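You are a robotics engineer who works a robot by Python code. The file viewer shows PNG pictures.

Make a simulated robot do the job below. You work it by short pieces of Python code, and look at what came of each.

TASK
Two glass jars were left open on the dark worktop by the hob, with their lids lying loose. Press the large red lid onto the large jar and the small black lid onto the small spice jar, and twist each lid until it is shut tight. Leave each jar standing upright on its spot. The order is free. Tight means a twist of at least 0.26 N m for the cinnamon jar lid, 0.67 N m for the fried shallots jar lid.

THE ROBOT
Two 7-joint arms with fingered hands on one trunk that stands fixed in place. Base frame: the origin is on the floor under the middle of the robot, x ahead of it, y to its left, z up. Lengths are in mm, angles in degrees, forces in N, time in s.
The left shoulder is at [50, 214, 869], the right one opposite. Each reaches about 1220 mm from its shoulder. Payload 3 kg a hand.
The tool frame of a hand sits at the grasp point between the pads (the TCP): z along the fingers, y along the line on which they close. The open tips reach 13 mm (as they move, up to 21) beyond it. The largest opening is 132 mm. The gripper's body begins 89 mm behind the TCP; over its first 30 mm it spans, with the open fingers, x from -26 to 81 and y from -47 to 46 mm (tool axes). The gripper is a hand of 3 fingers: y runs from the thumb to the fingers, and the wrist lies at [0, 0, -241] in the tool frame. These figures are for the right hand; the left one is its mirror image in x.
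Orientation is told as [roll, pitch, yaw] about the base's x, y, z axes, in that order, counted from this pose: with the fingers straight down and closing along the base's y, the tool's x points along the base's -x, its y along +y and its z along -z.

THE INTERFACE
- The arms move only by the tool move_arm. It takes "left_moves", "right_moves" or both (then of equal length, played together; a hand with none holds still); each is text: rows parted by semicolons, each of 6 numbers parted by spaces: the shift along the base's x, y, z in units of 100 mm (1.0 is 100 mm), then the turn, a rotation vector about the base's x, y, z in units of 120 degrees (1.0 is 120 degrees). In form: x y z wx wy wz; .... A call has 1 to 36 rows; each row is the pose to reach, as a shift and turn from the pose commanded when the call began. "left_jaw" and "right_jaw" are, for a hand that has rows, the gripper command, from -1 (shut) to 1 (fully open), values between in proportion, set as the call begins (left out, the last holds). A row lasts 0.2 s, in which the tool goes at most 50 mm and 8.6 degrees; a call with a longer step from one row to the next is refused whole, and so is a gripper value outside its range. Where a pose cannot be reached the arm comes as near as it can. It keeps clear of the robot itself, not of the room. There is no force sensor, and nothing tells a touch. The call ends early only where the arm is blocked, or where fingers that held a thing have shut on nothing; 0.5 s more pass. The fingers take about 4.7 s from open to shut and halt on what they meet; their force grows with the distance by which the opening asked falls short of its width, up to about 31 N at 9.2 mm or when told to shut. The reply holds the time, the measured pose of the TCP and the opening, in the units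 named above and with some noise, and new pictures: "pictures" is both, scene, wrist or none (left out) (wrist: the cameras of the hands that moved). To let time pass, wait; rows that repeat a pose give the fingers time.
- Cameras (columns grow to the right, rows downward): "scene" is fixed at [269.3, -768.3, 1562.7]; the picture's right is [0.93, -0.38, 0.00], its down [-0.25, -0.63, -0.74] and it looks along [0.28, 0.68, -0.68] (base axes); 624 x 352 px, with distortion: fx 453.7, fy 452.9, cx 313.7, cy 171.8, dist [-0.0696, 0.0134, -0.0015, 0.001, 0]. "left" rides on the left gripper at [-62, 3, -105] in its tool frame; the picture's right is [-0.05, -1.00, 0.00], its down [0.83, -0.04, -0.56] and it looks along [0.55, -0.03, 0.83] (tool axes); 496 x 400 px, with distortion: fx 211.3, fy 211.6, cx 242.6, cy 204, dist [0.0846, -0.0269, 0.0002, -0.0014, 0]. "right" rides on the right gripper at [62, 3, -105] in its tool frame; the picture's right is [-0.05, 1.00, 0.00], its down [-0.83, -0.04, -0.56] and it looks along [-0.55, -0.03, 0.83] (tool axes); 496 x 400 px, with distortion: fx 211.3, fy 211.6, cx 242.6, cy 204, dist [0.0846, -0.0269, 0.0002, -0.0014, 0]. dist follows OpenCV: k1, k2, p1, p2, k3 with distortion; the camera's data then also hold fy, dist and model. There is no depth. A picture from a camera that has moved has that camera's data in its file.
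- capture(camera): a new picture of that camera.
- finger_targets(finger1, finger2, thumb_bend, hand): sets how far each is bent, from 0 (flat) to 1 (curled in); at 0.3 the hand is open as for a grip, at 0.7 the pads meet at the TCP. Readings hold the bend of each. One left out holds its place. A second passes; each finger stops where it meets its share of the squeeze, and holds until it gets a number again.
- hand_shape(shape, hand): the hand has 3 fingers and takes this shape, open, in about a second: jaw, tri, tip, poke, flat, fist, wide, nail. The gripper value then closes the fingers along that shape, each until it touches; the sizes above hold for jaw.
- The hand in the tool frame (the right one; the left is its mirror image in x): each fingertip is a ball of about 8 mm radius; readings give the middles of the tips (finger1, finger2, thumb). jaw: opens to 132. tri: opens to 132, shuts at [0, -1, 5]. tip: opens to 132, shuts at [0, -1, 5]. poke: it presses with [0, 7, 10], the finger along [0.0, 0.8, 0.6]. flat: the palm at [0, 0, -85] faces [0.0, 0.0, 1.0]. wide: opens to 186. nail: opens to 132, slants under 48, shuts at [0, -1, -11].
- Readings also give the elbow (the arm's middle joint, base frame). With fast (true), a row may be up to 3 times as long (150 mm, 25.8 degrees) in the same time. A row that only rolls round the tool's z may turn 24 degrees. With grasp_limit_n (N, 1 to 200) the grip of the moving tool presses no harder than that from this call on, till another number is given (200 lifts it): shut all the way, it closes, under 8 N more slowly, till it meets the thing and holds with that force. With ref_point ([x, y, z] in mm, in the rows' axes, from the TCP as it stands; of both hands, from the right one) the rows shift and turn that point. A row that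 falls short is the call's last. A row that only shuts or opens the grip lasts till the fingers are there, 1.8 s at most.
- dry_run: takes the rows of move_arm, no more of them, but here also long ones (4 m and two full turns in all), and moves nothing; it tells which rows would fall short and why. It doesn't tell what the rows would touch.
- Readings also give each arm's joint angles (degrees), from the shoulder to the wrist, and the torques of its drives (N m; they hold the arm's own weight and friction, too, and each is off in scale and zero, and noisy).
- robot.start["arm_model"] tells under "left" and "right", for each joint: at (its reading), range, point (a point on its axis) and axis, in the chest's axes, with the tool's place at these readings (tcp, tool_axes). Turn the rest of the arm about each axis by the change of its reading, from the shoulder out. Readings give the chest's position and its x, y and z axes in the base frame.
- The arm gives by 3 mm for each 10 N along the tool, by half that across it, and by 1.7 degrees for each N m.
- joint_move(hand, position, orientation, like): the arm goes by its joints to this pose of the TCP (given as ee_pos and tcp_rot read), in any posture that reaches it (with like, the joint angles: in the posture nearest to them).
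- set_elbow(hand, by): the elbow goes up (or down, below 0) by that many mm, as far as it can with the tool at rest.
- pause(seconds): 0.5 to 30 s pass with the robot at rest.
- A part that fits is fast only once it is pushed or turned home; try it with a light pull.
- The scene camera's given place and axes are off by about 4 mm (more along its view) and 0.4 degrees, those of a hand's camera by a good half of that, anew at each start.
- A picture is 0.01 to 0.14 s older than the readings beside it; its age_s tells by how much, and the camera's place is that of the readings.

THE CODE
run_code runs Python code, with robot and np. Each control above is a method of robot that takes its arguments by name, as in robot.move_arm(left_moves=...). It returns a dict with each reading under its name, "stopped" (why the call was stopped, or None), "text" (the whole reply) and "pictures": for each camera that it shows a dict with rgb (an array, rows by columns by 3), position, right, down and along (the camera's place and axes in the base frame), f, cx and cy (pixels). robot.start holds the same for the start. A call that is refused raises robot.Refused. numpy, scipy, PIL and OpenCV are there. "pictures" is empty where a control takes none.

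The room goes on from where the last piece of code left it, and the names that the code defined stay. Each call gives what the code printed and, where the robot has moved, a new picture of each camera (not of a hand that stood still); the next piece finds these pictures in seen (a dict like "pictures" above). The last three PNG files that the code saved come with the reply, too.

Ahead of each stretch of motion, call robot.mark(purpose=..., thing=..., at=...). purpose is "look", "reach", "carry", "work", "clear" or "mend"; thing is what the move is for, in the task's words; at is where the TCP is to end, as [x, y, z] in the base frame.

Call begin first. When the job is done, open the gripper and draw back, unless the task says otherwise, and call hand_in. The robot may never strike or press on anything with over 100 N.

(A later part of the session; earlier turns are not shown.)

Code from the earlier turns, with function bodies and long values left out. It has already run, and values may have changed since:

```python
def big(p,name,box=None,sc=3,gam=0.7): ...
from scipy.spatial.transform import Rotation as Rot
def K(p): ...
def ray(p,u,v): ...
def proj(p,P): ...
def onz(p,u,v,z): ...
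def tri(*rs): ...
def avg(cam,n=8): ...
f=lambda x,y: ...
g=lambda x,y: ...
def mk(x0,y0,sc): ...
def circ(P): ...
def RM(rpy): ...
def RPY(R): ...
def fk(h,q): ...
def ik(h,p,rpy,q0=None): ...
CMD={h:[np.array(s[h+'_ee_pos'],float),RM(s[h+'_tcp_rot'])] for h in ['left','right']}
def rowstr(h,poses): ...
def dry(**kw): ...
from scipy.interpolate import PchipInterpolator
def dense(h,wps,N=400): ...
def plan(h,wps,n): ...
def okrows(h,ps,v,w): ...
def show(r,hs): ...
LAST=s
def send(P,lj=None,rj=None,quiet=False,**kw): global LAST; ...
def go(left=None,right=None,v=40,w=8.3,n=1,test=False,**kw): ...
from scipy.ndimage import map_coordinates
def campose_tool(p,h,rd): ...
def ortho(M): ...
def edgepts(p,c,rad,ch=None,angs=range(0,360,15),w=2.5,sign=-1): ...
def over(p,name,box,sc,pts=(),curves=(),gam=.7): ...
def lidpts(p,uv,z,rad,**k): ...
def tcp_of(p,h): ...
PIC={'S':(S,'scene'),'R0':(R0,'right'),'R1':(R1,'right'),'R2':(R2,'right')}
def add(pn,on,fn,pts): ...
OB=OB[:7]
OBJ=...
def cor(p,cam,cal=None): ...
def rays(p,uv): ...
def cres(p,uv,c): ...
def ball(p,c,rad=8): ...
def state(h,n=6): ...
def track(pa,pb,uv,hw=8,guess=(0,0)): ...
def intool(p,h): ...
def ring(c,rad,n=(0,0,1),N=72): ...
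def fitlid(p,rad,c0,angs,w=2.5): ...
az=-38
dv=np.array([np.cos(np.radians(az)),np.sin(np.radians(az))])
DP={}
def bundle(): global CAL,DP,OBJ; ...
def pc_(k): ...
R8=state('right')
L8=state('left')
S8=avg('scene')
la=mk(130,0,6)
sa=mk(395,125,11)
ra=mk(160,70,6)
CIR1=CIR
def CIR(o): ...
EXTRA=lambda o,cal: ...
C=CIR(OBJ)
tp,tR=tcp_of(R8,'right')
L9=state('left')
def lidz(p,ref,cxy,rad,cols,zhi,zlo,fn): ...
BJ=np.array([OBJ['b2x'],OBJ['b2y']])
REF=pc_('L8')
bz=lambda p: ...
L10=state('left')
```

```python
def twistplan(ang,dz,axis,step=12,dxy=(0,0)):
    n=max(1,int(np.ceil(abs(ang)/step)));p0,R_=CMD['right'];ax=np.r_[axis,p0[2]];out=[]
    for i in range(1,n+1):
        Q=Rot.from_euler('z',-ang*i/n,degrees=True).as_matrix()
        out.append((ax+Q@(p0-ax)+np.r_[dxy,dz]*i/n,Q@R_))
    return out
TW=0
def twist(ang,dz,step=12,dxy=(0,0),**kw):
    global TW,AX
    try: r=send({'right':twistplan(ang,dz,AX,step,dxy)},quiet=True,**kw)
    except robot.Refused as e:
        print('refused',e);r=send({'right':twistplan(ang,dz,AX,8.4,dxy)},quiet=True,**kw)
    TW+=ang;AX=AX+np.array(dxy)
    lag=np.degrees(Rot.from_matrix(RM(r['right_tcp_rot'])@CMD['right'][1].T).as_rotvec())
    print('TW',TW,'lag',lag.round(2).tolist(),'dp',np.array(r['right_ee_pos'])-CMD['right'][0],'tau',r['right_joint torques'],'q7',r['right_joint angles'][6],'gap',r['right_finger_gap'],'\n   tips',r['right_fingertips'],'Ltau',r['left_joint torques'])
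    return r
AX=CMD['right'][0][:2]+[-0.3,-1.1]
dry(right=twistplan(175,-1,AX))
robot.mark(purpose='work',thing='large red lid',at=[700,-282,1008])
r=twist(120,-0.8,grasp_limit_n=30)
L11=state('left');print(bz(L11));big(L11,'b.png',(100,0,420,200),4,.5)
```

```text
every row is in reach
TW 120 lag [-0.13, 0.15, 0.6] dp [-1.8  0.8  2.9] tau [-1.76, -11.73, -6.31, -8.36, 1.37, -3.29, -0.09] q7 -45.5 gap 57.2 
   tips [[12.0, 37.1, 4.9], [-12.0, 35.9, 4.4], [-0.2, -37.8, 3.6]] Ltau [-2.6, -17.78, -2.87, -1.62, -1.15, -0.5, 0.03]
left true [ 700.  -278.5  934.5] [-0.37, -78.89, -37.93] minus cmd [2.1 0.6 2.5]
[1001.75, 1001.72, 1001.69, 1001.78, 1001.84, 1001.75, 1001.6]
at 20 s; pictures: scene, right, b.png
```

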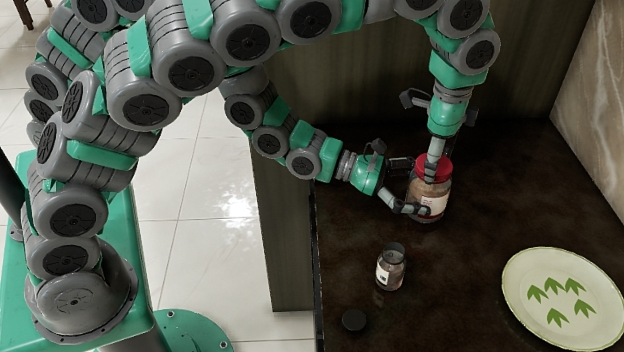

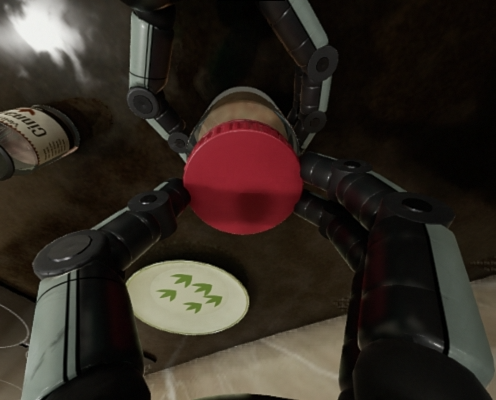

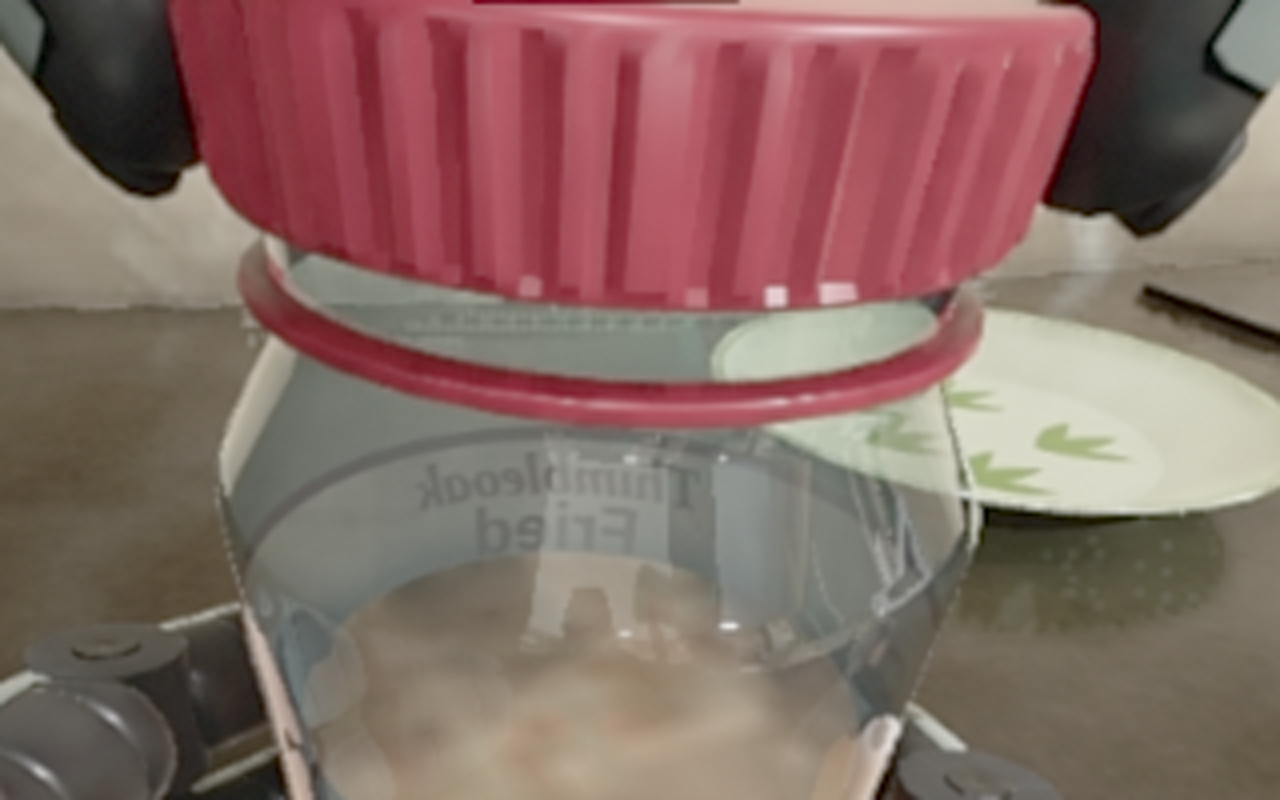

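```python
AX=AX+[0.06,0.7]
r=twist(120,-1.4,dxy=(-0.7,-1.0))
L12=state('left');print(bz(L12));big(L12,'b.png',(100,0,420,200),4,.5)
dry(right=twistplan(90,-1,AX))
```

```text
TW 240 lag [0.05, 0.31, 0.4] dp [0.6 1.2 2. ] tau [1.38, -10.47, -2.9, -5.33, -0.54, -3.41, -0.05] q7 74.5 gap 57.2 
   tips [[12.0, 37.1, 4.9], [-12.0, 35.9, 4.4], [-0.2, -37.8, 3.6]] Ltau [-2.52, -17.87, -1.74, 2.33, -0.98, 0.26, 0.01]
left true [ 700.  -279.6  933.7] [-0.3, -78.85, -37.96] minus cmd [ 2.1 -0.5  1.7]
[1000.55, 1000.52, 1000.47, 1000.61, 1000.53, 1001.86, 1000.76]
every row is in reach
at 22 s; pictures: scene, right, b.png
```

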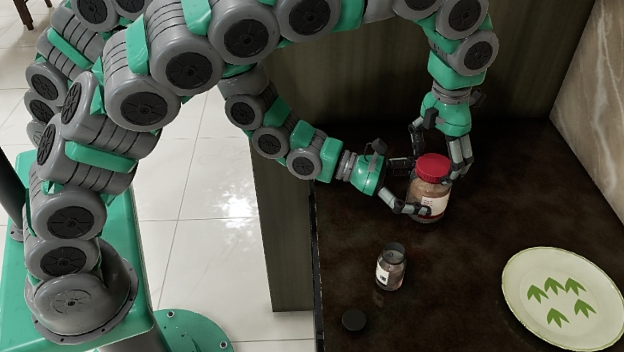

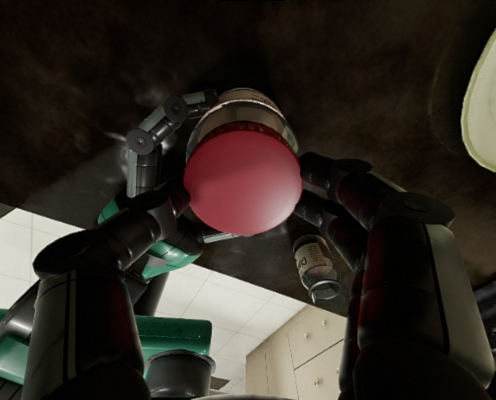

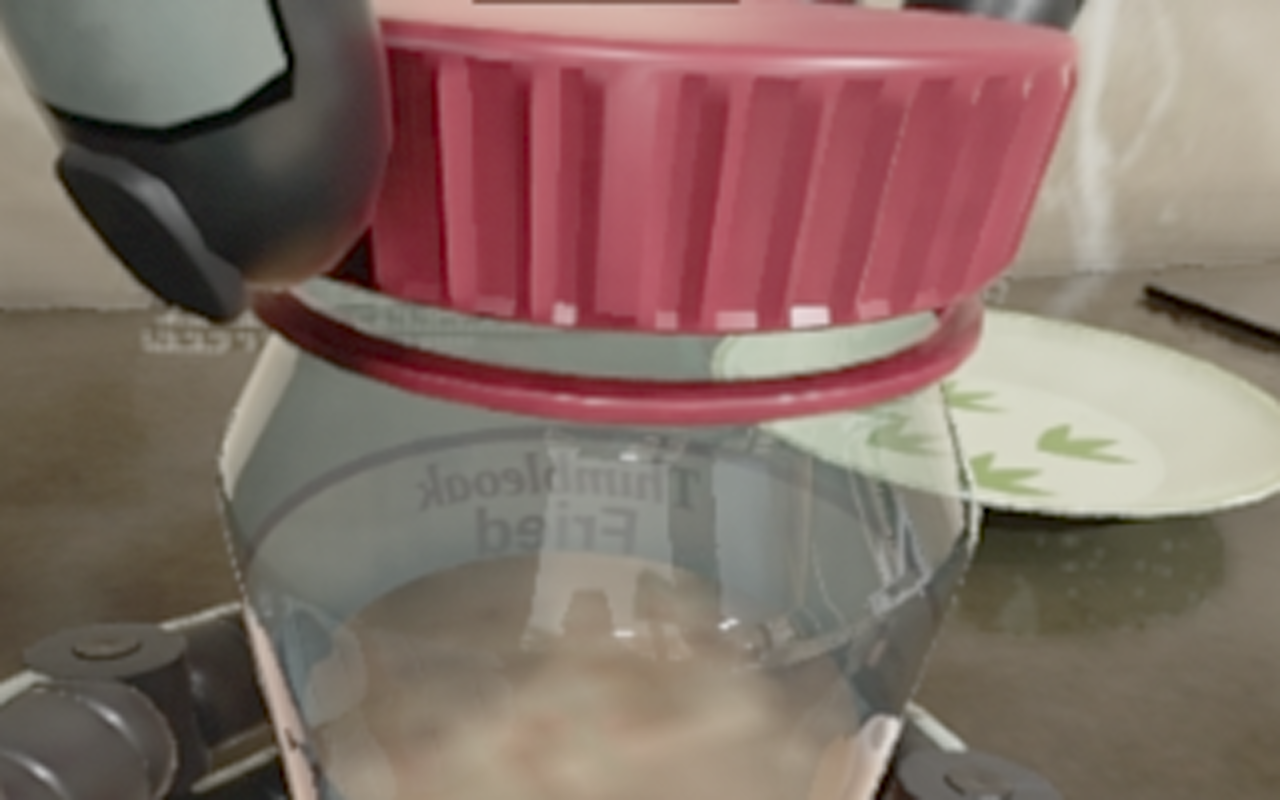

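```python
for a,dxy in [(45,(-0.6,0.2)),(45,(0,0))]:
    r=twist(a,-0.45,dxy=dxy)
    if abs(r['right_joint torques'][6])>0.25 or r['stopped']:break
L13=state('left');print(bz(L13));big(L13,'b.png',(100,0,420,200),4,.5)
```

```text
TW 285 lag [-0.42, -0.08, 2.0] dp [ 3.  -0.4  0.8] tau [-0.63, -7.97, -1.25, 7.65, 1.53, 2.72, 1.64] q7 118.1 gap 56.6 
   tips [[12.3, 35.3, 4.5], [-12.0, 38.3, 5.1], [-0.2, -36.4, 2.9]] Ltau [2.22, -14.67, 1.73, -4.16, 1.26, -0.29, 0.41]
left true [ 697.2 -279.6  934.8] [2.15, -78.99, -42.27] minus cmd [-0.7 -0.5  2.8]
[998.88, 998.82, 1000.19, 1011.75, 998.94, 999.04, 999.19]
at 23 s; pictures: scene, right, left, b.png
```

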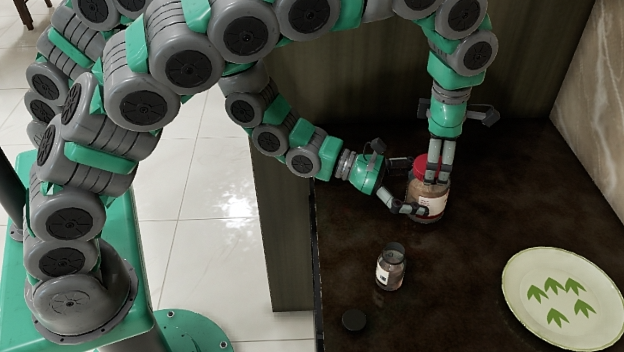

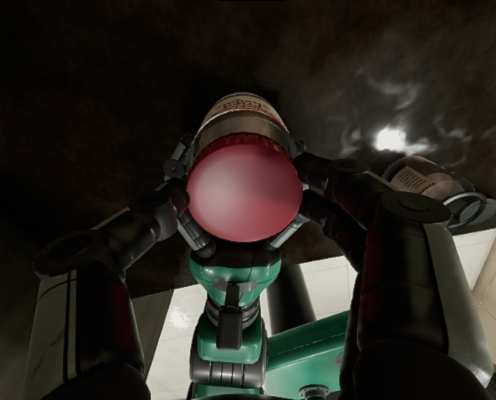

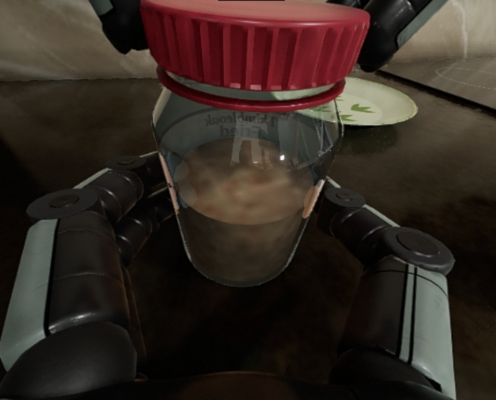

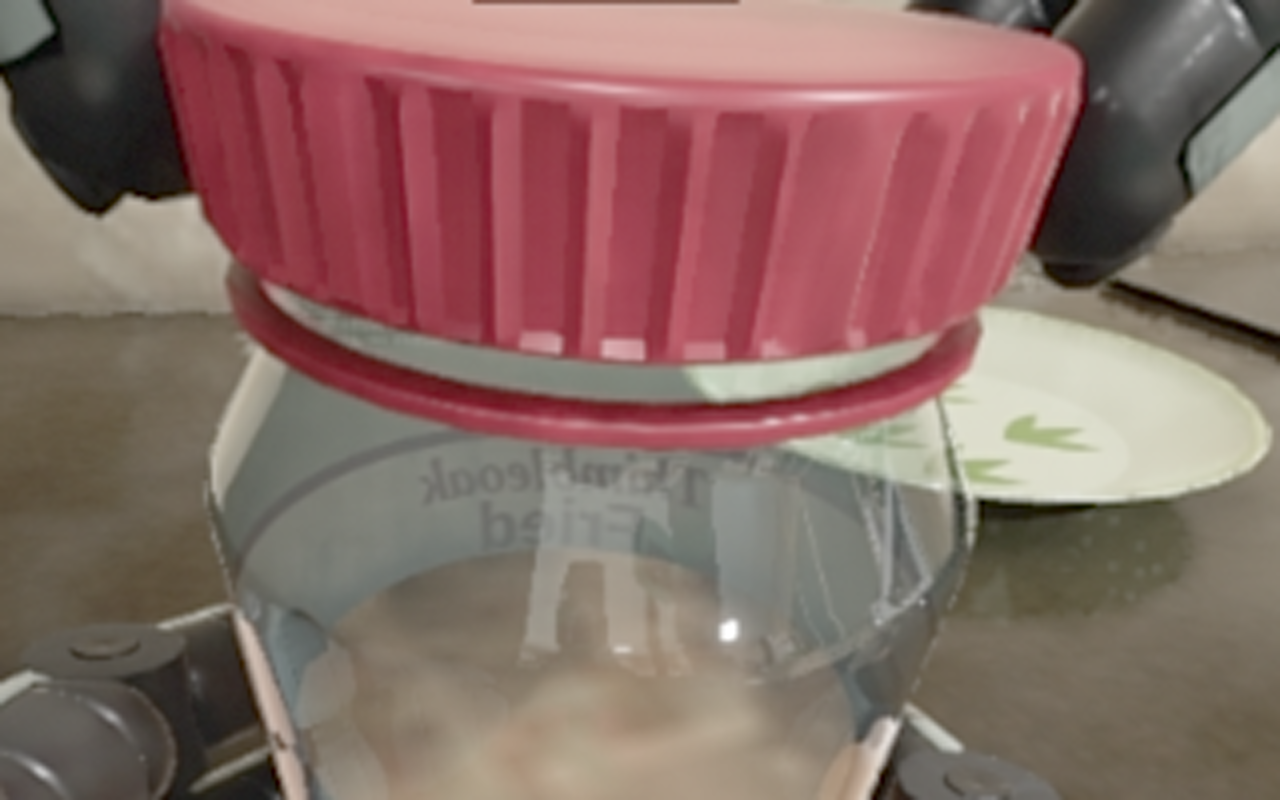

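```python
robot.mark(purpose='clear',thing='large red lid',at=[698,-283,1045])
r=send({'right':[tuple(CMD['right'])]},rj=84)
L14=state('left');print(bz(L14));big(L14,'a.png',(100,0,420,200),4,.5)
print(CMD['right'][0],RPY(CMD['right'][1]))
SJ=np.array([OBJ['sx'],OBJ['sy']]);BL=np.array([OBJ['blkx'],OBJ['blky']])
for tilt in (-79,-75,-70):
  for az2 in (-52,-65):
    dv2=np.array([np.cos(np.radians(az2)),np.sin(np.radians(az2))])
    print(tilt,az2);go(left=[([*(BJ-65*dv),942],[0,-78,az]),([590,-265,945],[0,tilt+6,-45]),([*(SJ-60*dv2),932],[0,tilt+2,az2]),([*(SJ-3*dv2),918],[0,tilt,az2])],test=True)
```

```text
t 24.8 stopped None
right [699.5, -279.6, 1006.4] [-0.2, 0.0, 145.0] gap 83.5 bend [0.44, 0.45, 0.45] 
  tips [[12.3, 49.6, 4.6], [-11.7, 49.6, 4.7], [-0.2, -51.1, 4.5]] 
  q [-3.6, 13.8, 6.4, 12.0, -9.5, 29.9, 120.1] tau [0.23, -14.74, -3.34, -5.36, 0.08, 0.01, 0.04]
left true [ 698.9 -279.8  935.1] [0.78, -78.87, -38.89] minus cmd [ 1.  -0.7  3.1]
[999.78, 999.79, 1001.06, 1001.09, 999.97, 1000.05, 1000.14]
[ 698.2 -280.  1008.4] [  0.   0. 145.]
-79 -52
rows 11
every row is in reach
-79 -65
rows 10
every row is in reach
-75 -52
rows 11
every row is in reach
-75 -65
rows 10
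every row is in reach
-70 -52
rows 12
every row is in reach
-70 -65
rows 10
every row is in reach
at 25 s; pictures: scene, right, left, a.png
```

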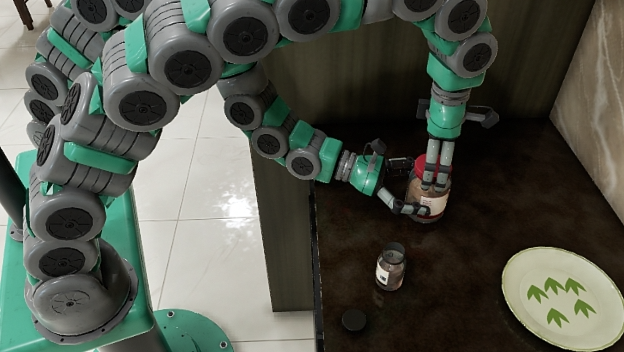

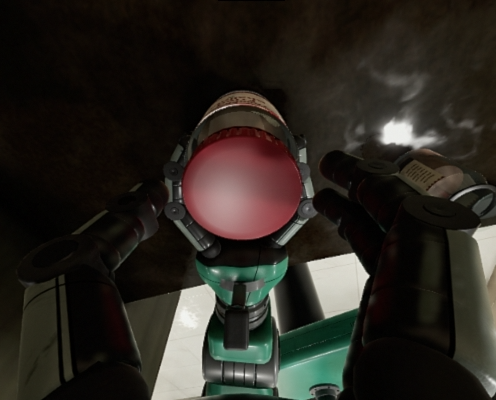

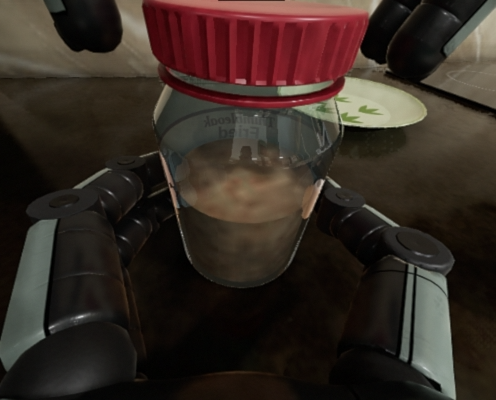

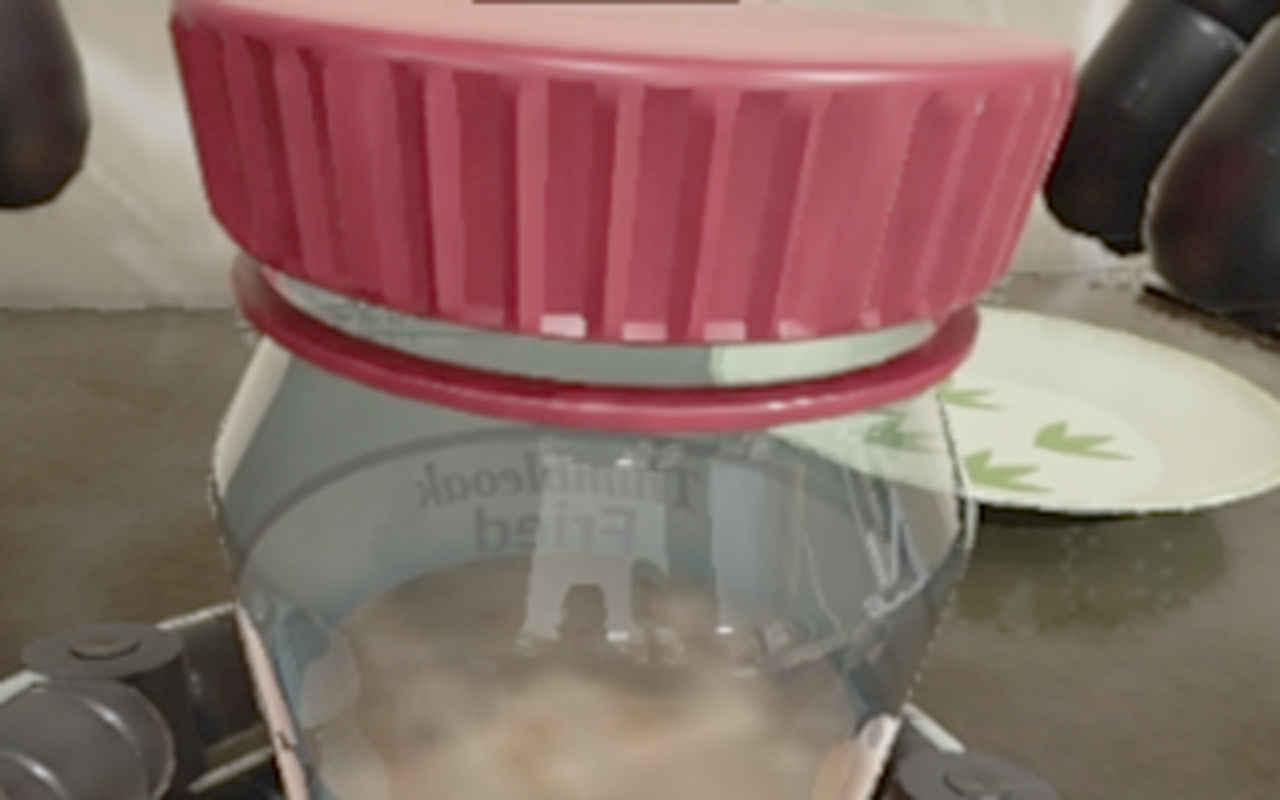

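```python
def poly(pts,n):
    P=np.array(pts,float);t=np.r_[0,np.cumsum(np.linalg.norm(np.diff(P,axis=0),axis=1))];t/=t[-1]
    u=np.arange(1,n+1)/n;u=0.5*u+0.5*(3*u*u-2*u**3);return PchipInterpolator(t,P)(u)
n=32
st=np.r_[3,6,np.full(n-4,8.5),6,3];yaw=-215+np.cumsum(st)*(257/st.sum())
pp=poly([CMD['right'][0],[697,-282,1045],[650,-350,1060],[560,-435,1050],[475,-452,1005],[BL[0],BL[1],940]],n)
pr=[(p,RM([0,0,y])) for p,y in zip(pp,yaw)]
pl=[tuple(CMD['left'])]*5+plan('left',[([*(BJ-68*dv),940],[0,-78,az]),([590,-265,943],[0,-75,-45])],9)
pl+=[pl[-1]]*(n-len(pl))
print(okrows('right',pr,45,8.58),okrows('left',pl,45,8.5),pp[:6],yaw[:6])
a=dry(right=pr,left=pl)
```

```text
True True [[ 698.1 -280.1 1017.2]
 [ 697.9 -280.4 1027.1]
 [ 697.6 -281.  1036.8]
 [ 697.1 -281.8 1044. ]
 [ 695.7 -284.  1047.7]
 [ 691.7 -290.4 1051.1]] [-212.  -206.  -197.4 -188.9 -180.4 -171.8]
right hand would fall short: row 23, 24, 25, 26, 27, 28, 29, 30 (row 23: joint 3, 7 at its end (1 is at the shoulder); short by 3.0 mm and 69.0 degrees; another posture of the arm reaches the last pose)
at 25 s; pictures: scene
```

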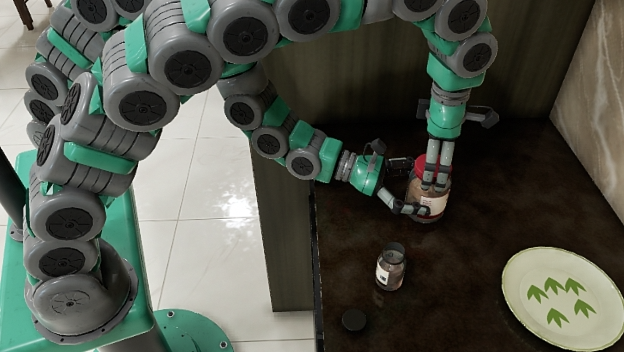

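```python
def rowstr(h,poses):
    p0,R_=CMD[h];prev=np.zeros(3);rows=[]
    for p,R in poses:
        w=np.degrees(Rot.from_matrix(R@R_.T).as_rotvec());m=np.linalg.norm(w)
        if m>1e-6:
            w2=w*(m-360)/m
            if np.linalg.norm(w2-prev)<np.linalg.norm(w-prev):w=w2
        prev=w;rows.append(' '.join('%.5f'%v for v in np.r_[(np.array(p)-p0)/100,w/120]))
    return '; '.join(rows)
d=dry(right=pr,left=pl)
if d and 'every row' in d['text']:
    robot.mark(purpose='reach',thing='small black lid',at=[float(BL[0]),float(BL[1]),903])
    r=send({'right':pr,'left':pl},lj=100)
    R15=state('right');L15=state('left');S15=avg('scene')
    big(R15,'a.png',None,3,.55);big(L15,'b.png',None,3,.6);big(S15,'c.png',(220,100,500,352),4,.6)
```

```text
every row is in reach
t 31.7 stopped None
right [465.0, -450.4, 939.2] [0.0, -0.1, 41.9] gap 83.7 bend [0.44, 0.45, 0.46] 
  tips [[12.3, 49.6, 4.6], [-11.7, 49.6, 4.7], [-0.2, -51.1, 4.5]] 
  q [6.9, 3.2, 28.6, 24.7, -58.9, 25.2, -131.1] tau [0.66, -8.91, -8.83, -2.75, 0.17, 0.12, 0.02]
left [589.6, -262.4, 942.2] [-0.2, -75.0, -44.7] gap 99.4 bend [0.4, 0.4, 0.4] 
  tips [[-12.4, 57.6, 4.3], [11.8, 57.3, 4.6], [-0.9, -58.2, 3.9]] 
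  q [-39.0, 10.8, 2.7, 34.2, -8.2, -21.3, 86.9] tau [0.38, -15.7, -0.08, -2.47, -0.13, -0.95, 0.07]
right true [ 466.1 -451.9  938.7] [-0.05, 0.1, 42.01] minus cmd [ 2.2 -0.1 -1.3]
left true [ 591.2 -263.2  942.5] [-0.25, -75.05, -44.59] minus cmd [ 1.2  1.8 -0.5]
at 32 s; pictures: scene, right, left, a.png, b.png, c.png
```

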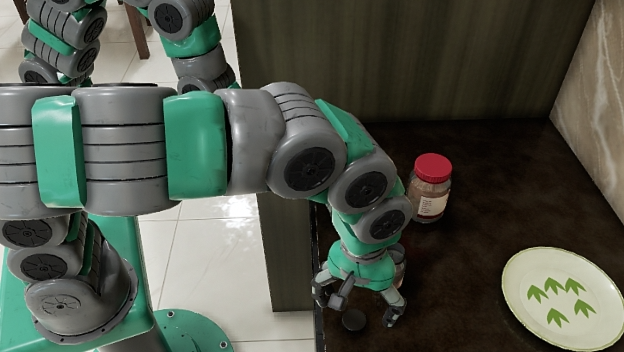

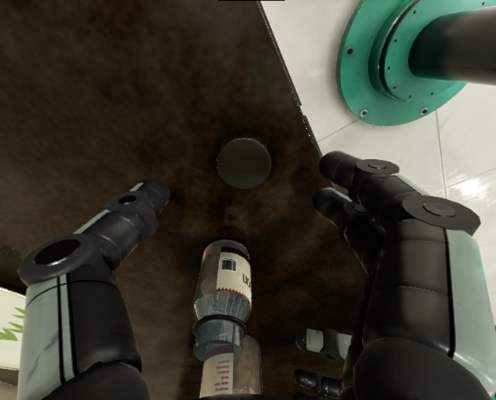

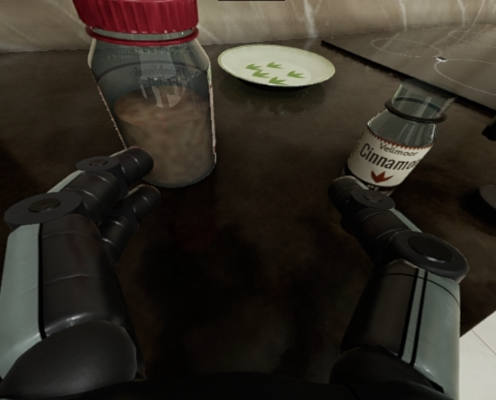

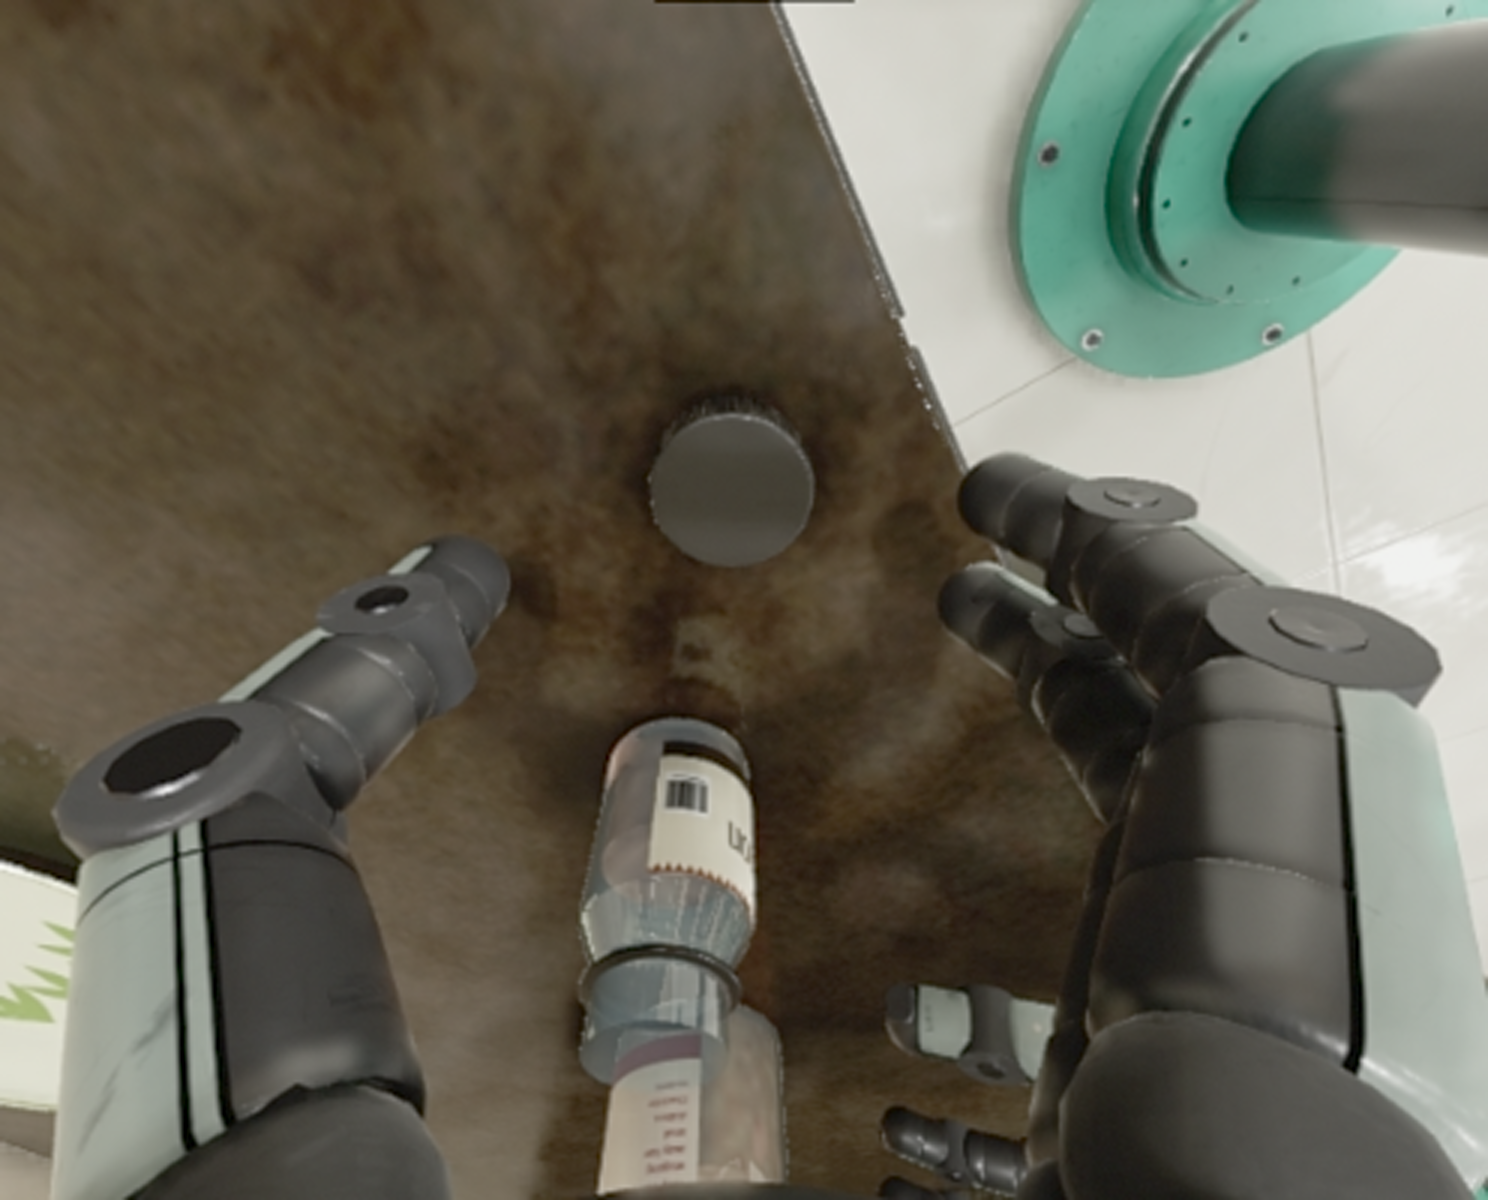

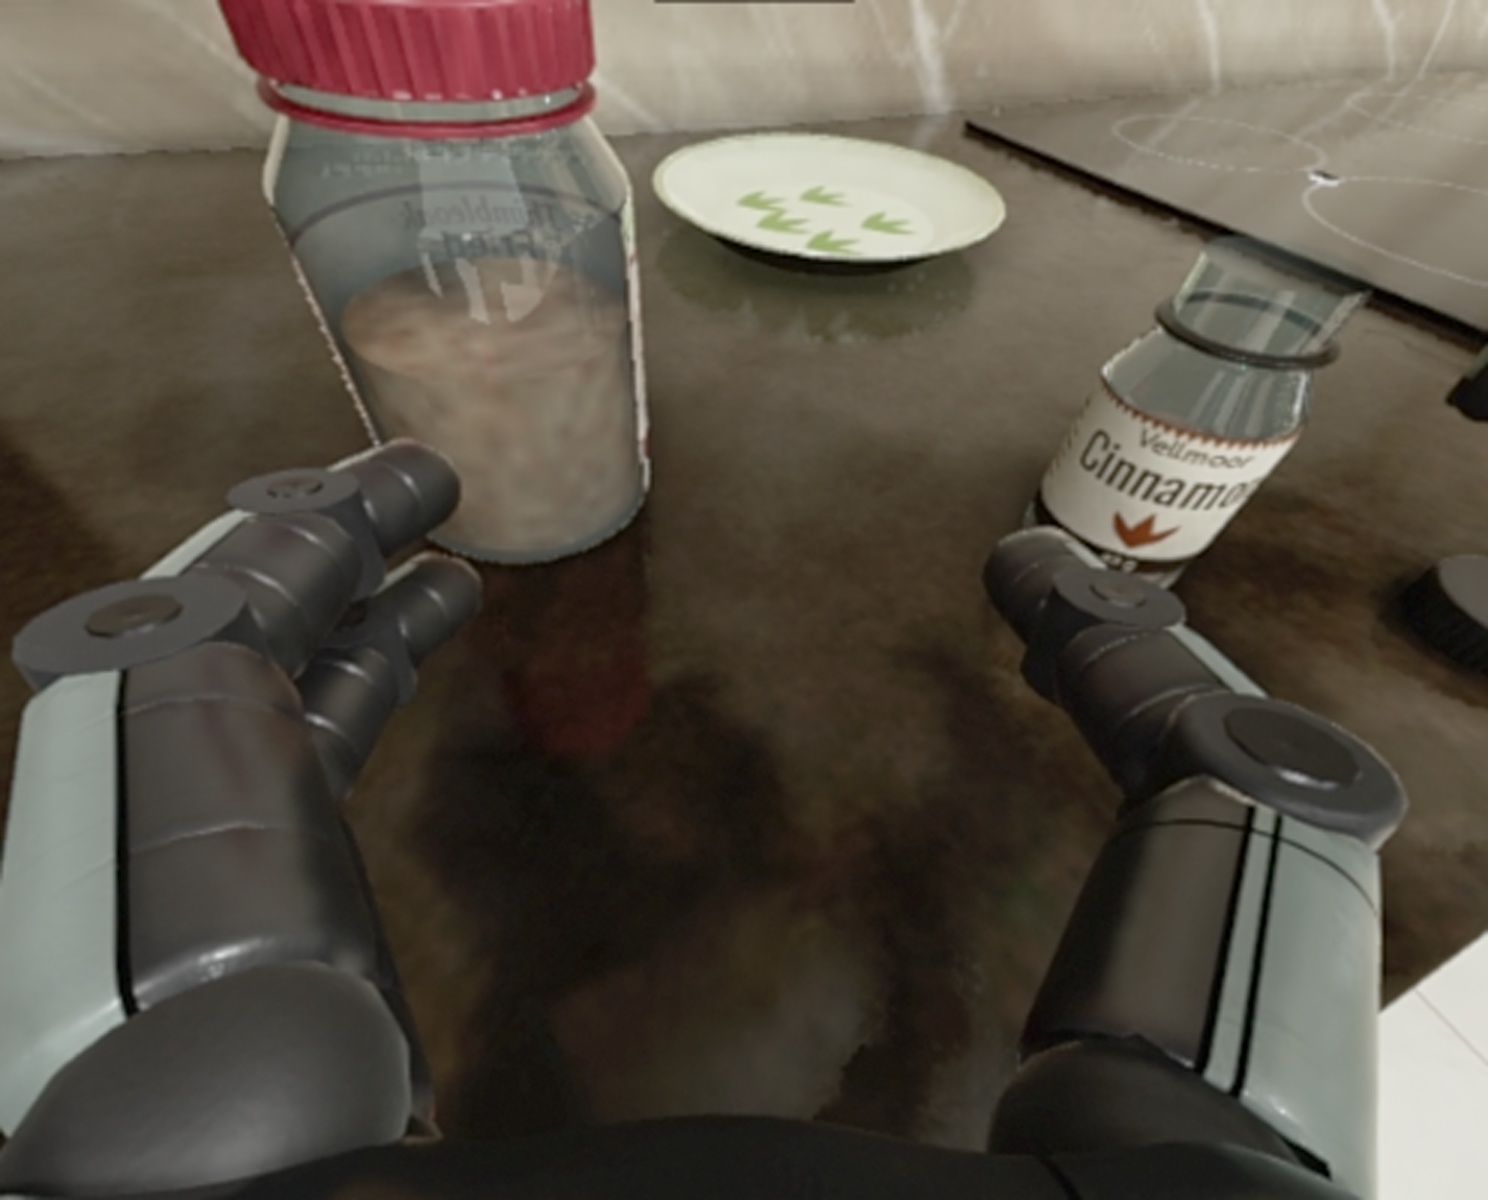

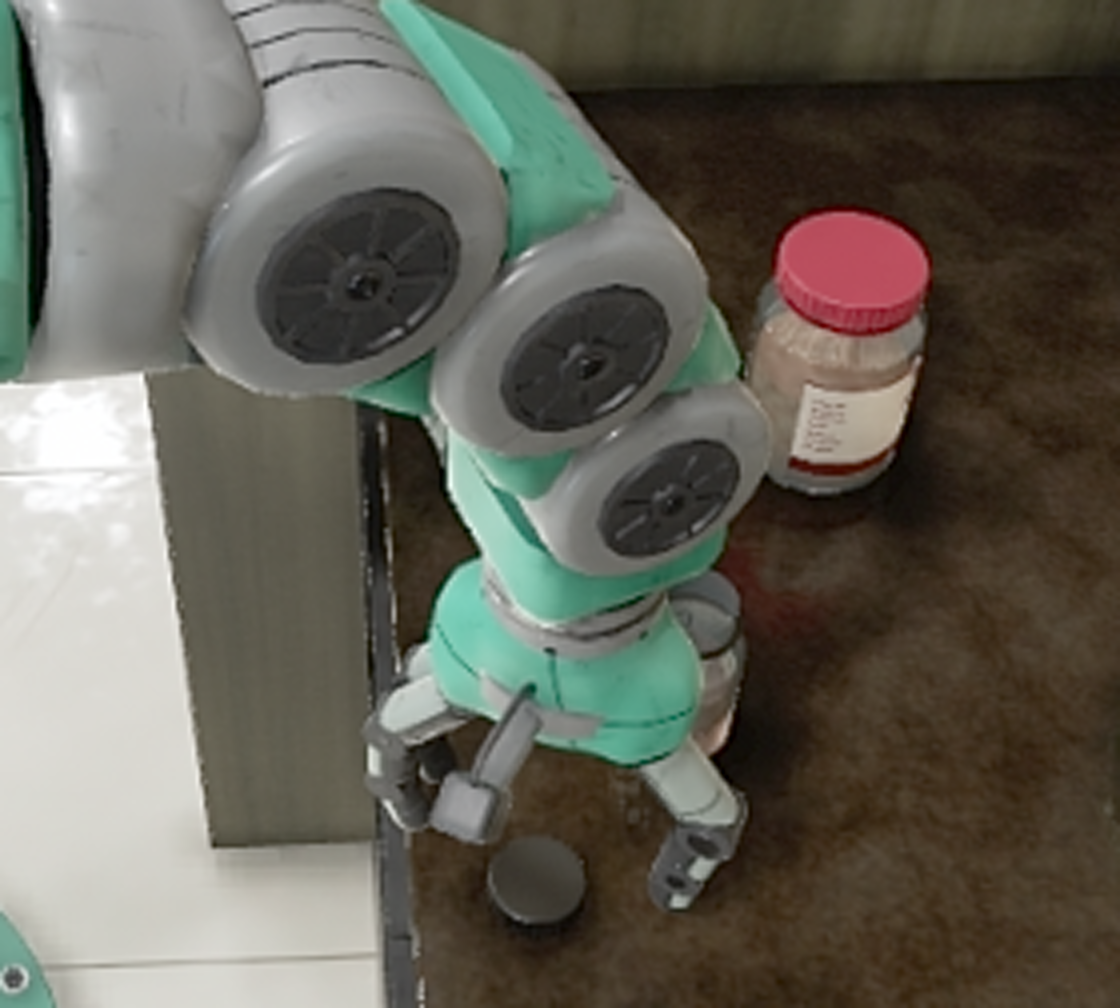

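```python
c,q,pt=fitlid(R15,19.3,[1,1,36],range(0,360,10))
PIC.update(R15=(R15,'right'),L15=(L15,'left'))
OB.append(('R15','blacktop',q))
add('R15','smallbase',g,[(612,750),(640,726),(680,717),(720,725),(742,745)])
add('R15','smallring',g,[(578,988),(600,962),(660,947),(715,960),(742,990)])
add('L15','smallring',g,[(1155,315),(1190,345),(1250,362),(1310,365),(1340,352),(1230,297)])
add('L15','smalltop',g,[(1205,243),(1240,235),(1368,294),(1300,285),(1240,266)])
bundle();C=CIR(OBJ)
over(R15,'a.png',(205,120,285,200),11,q,[proj(pt,ring(c+[0,0,h],19.6)) for h in (13,)],gam=.45)
over(L15,'b.png',(330,65,496,235),6,[],[proj(pc_('L15'),ring(C[k][:3],C[k][3])) for k in ['smalltop','smallring','blacktop']]+[proj(pc_('L15'),ring([*C['blacktop'][:2],OBJ['zt']],19.6))],gam=.45)
```

```text
lid in tool [1.59, 0.81, 35.23] tilt [1.69, 0.44] rms 0.17
cost 97.08033720854571 574
{'scene': [1.12, -0.22, 2.07, -0.24, -0.19, 0.13], 'right': [0.67, -0.05, 0.15, -0.06, -0.13, 0.18], 'left': [0.46, -0.08, -0.54, 0.15, -0.12, -0.02]} {'R0': array([0.3, 0. , 0.2]), 'R1': array([-0.1, -0.1,  0. ]), 'R2': array([-0.1, -0. ,  0.5]), 'L5': array([ 0.2,  0.1, -0.4]), 'R5': array([ 0.3,  0.6, -0.8]), 'R3': array([-0.4, -0. , -0.7]), 'L8': array([0. , 0.3, 0.7]), 'R8': array([ 0.2, -0.9,  1.6]), 'R15': array([-0.2,  0.3, -0.4]), 'L15': array([-0.4, -0.4, -0.2])}
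redx 564.9±0.8, redy -168.8±0.8, redz 902.8±1.5, redr 33.0±0.2, redr2 33.4±0.3, blkx 464.2±0.8, blky -451.9±0.9, blkz 902.8±1.4, blkr 19.2±0.1, zt 890.1±1.5, bx 700.1±0.9, by -281.6±0.9, bzr 996.0±1.3, brr 33.3±0.2, bzt 1009.5±1.3, brt 30.2±0.2, brb 39.2±0.5, sx 556.1±0.8, sy -400.5±0.8, szt 977.1±1.3, srt 16.6±0.2, szr 962.5±1.4, srr 19.1±0.3, srb 23.7±0.4, hx 698.5±1.0, hy -284.0±1.0, hz 1045.3±1.4, b2x 699.9±0.9, b2y -281.9±0.9, h2x 700.5±1.0, h2y -282.8±1.0, h2z 1026.7±1.6
at 32 s; pictures: a.png, b.png
```

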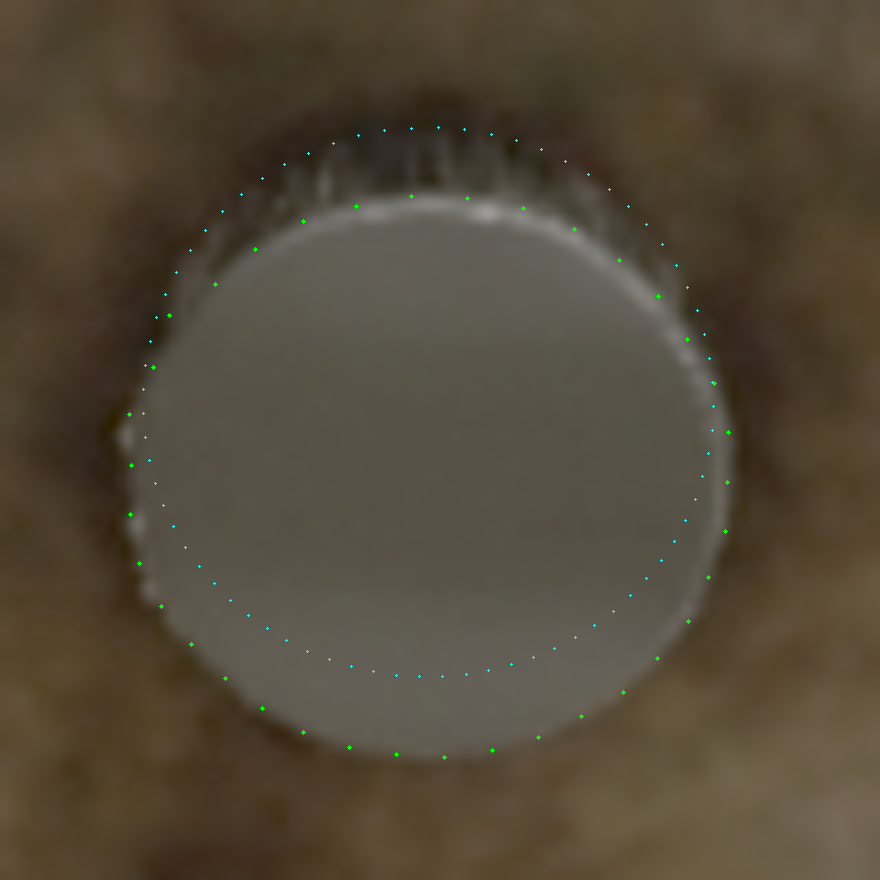

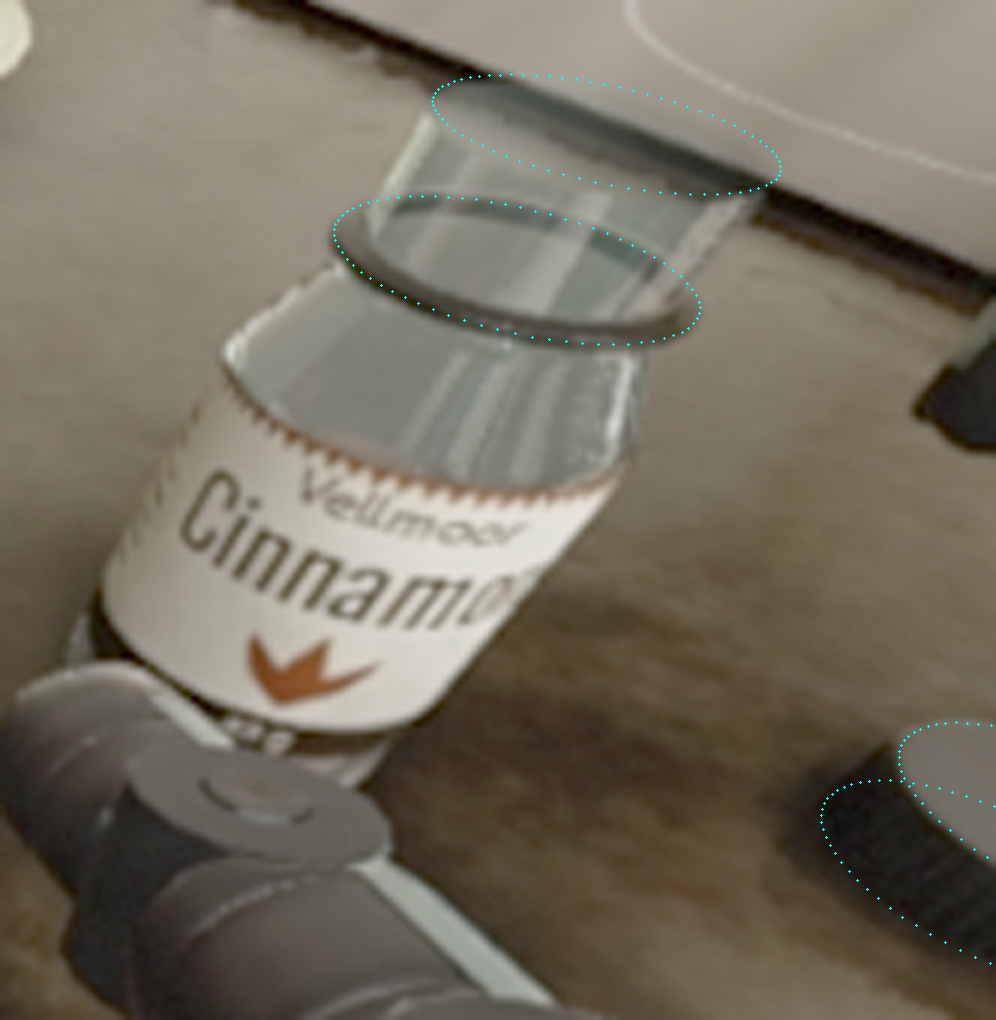

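```python
SJ=np.array([OBJ['sx'],OBJ['sy']])
p=CMD['right'][0][:2].copy()
dry(right=[([*p,903],[0,0,48]),([*p,990],[0,0,48]),([*SJ,1005],[0,0,48]),([*SJ,978],[0,0,48])]+[([*SJ,977],[0,0,y]) for y in (-50,-150,-250)])
robot.mark(purpose='reach',thing='small black lid',at=[float(p[0]),float(p[1]),903])
r=go(right=[([*p,903.2],[0,0,48])],rj=52,v=9)
R16=state('right');L16=avg('left');S16=avg('scene')
c,q,pt=fitlid(R16,19.3,[1.5,1,-1],range(0,360,10))
over(R16,'a.png',(150,110,340,240),7,q,gam=.45);big(S16,'b.png',(300,270,410,352),10,.45)
```

```text
every row is in reach
t 33.2 stopped None
right [466.7, -452.4, 902.8] [0.0, 0.1, 47.8] gap 51.9 bend [0.54, 0.55, 0.54] 
  tips [[12.3, 33.6, 4.3], [-11.8, 33.8, 5.4], [0.0, -35.2, 4.6]] 
  q [9.4, 4.3, 28.9, 25.9, -61.4, 23.5, -135.0] tau [0.94, -9.99, -8.45, -2.59, 0.02, 0.12, 0.04]
right true [ 465.8 -452.2  902.1] [-0.03, 0.28, 47.66] minus cmd [ 1.9 -0.4 -1.1]
lid in tool [0.54, 1.14, 0.06] tilt [0.69, -0.53] rms 0.28
at 33 s; pictures: scene, right, a.png, b.png
```

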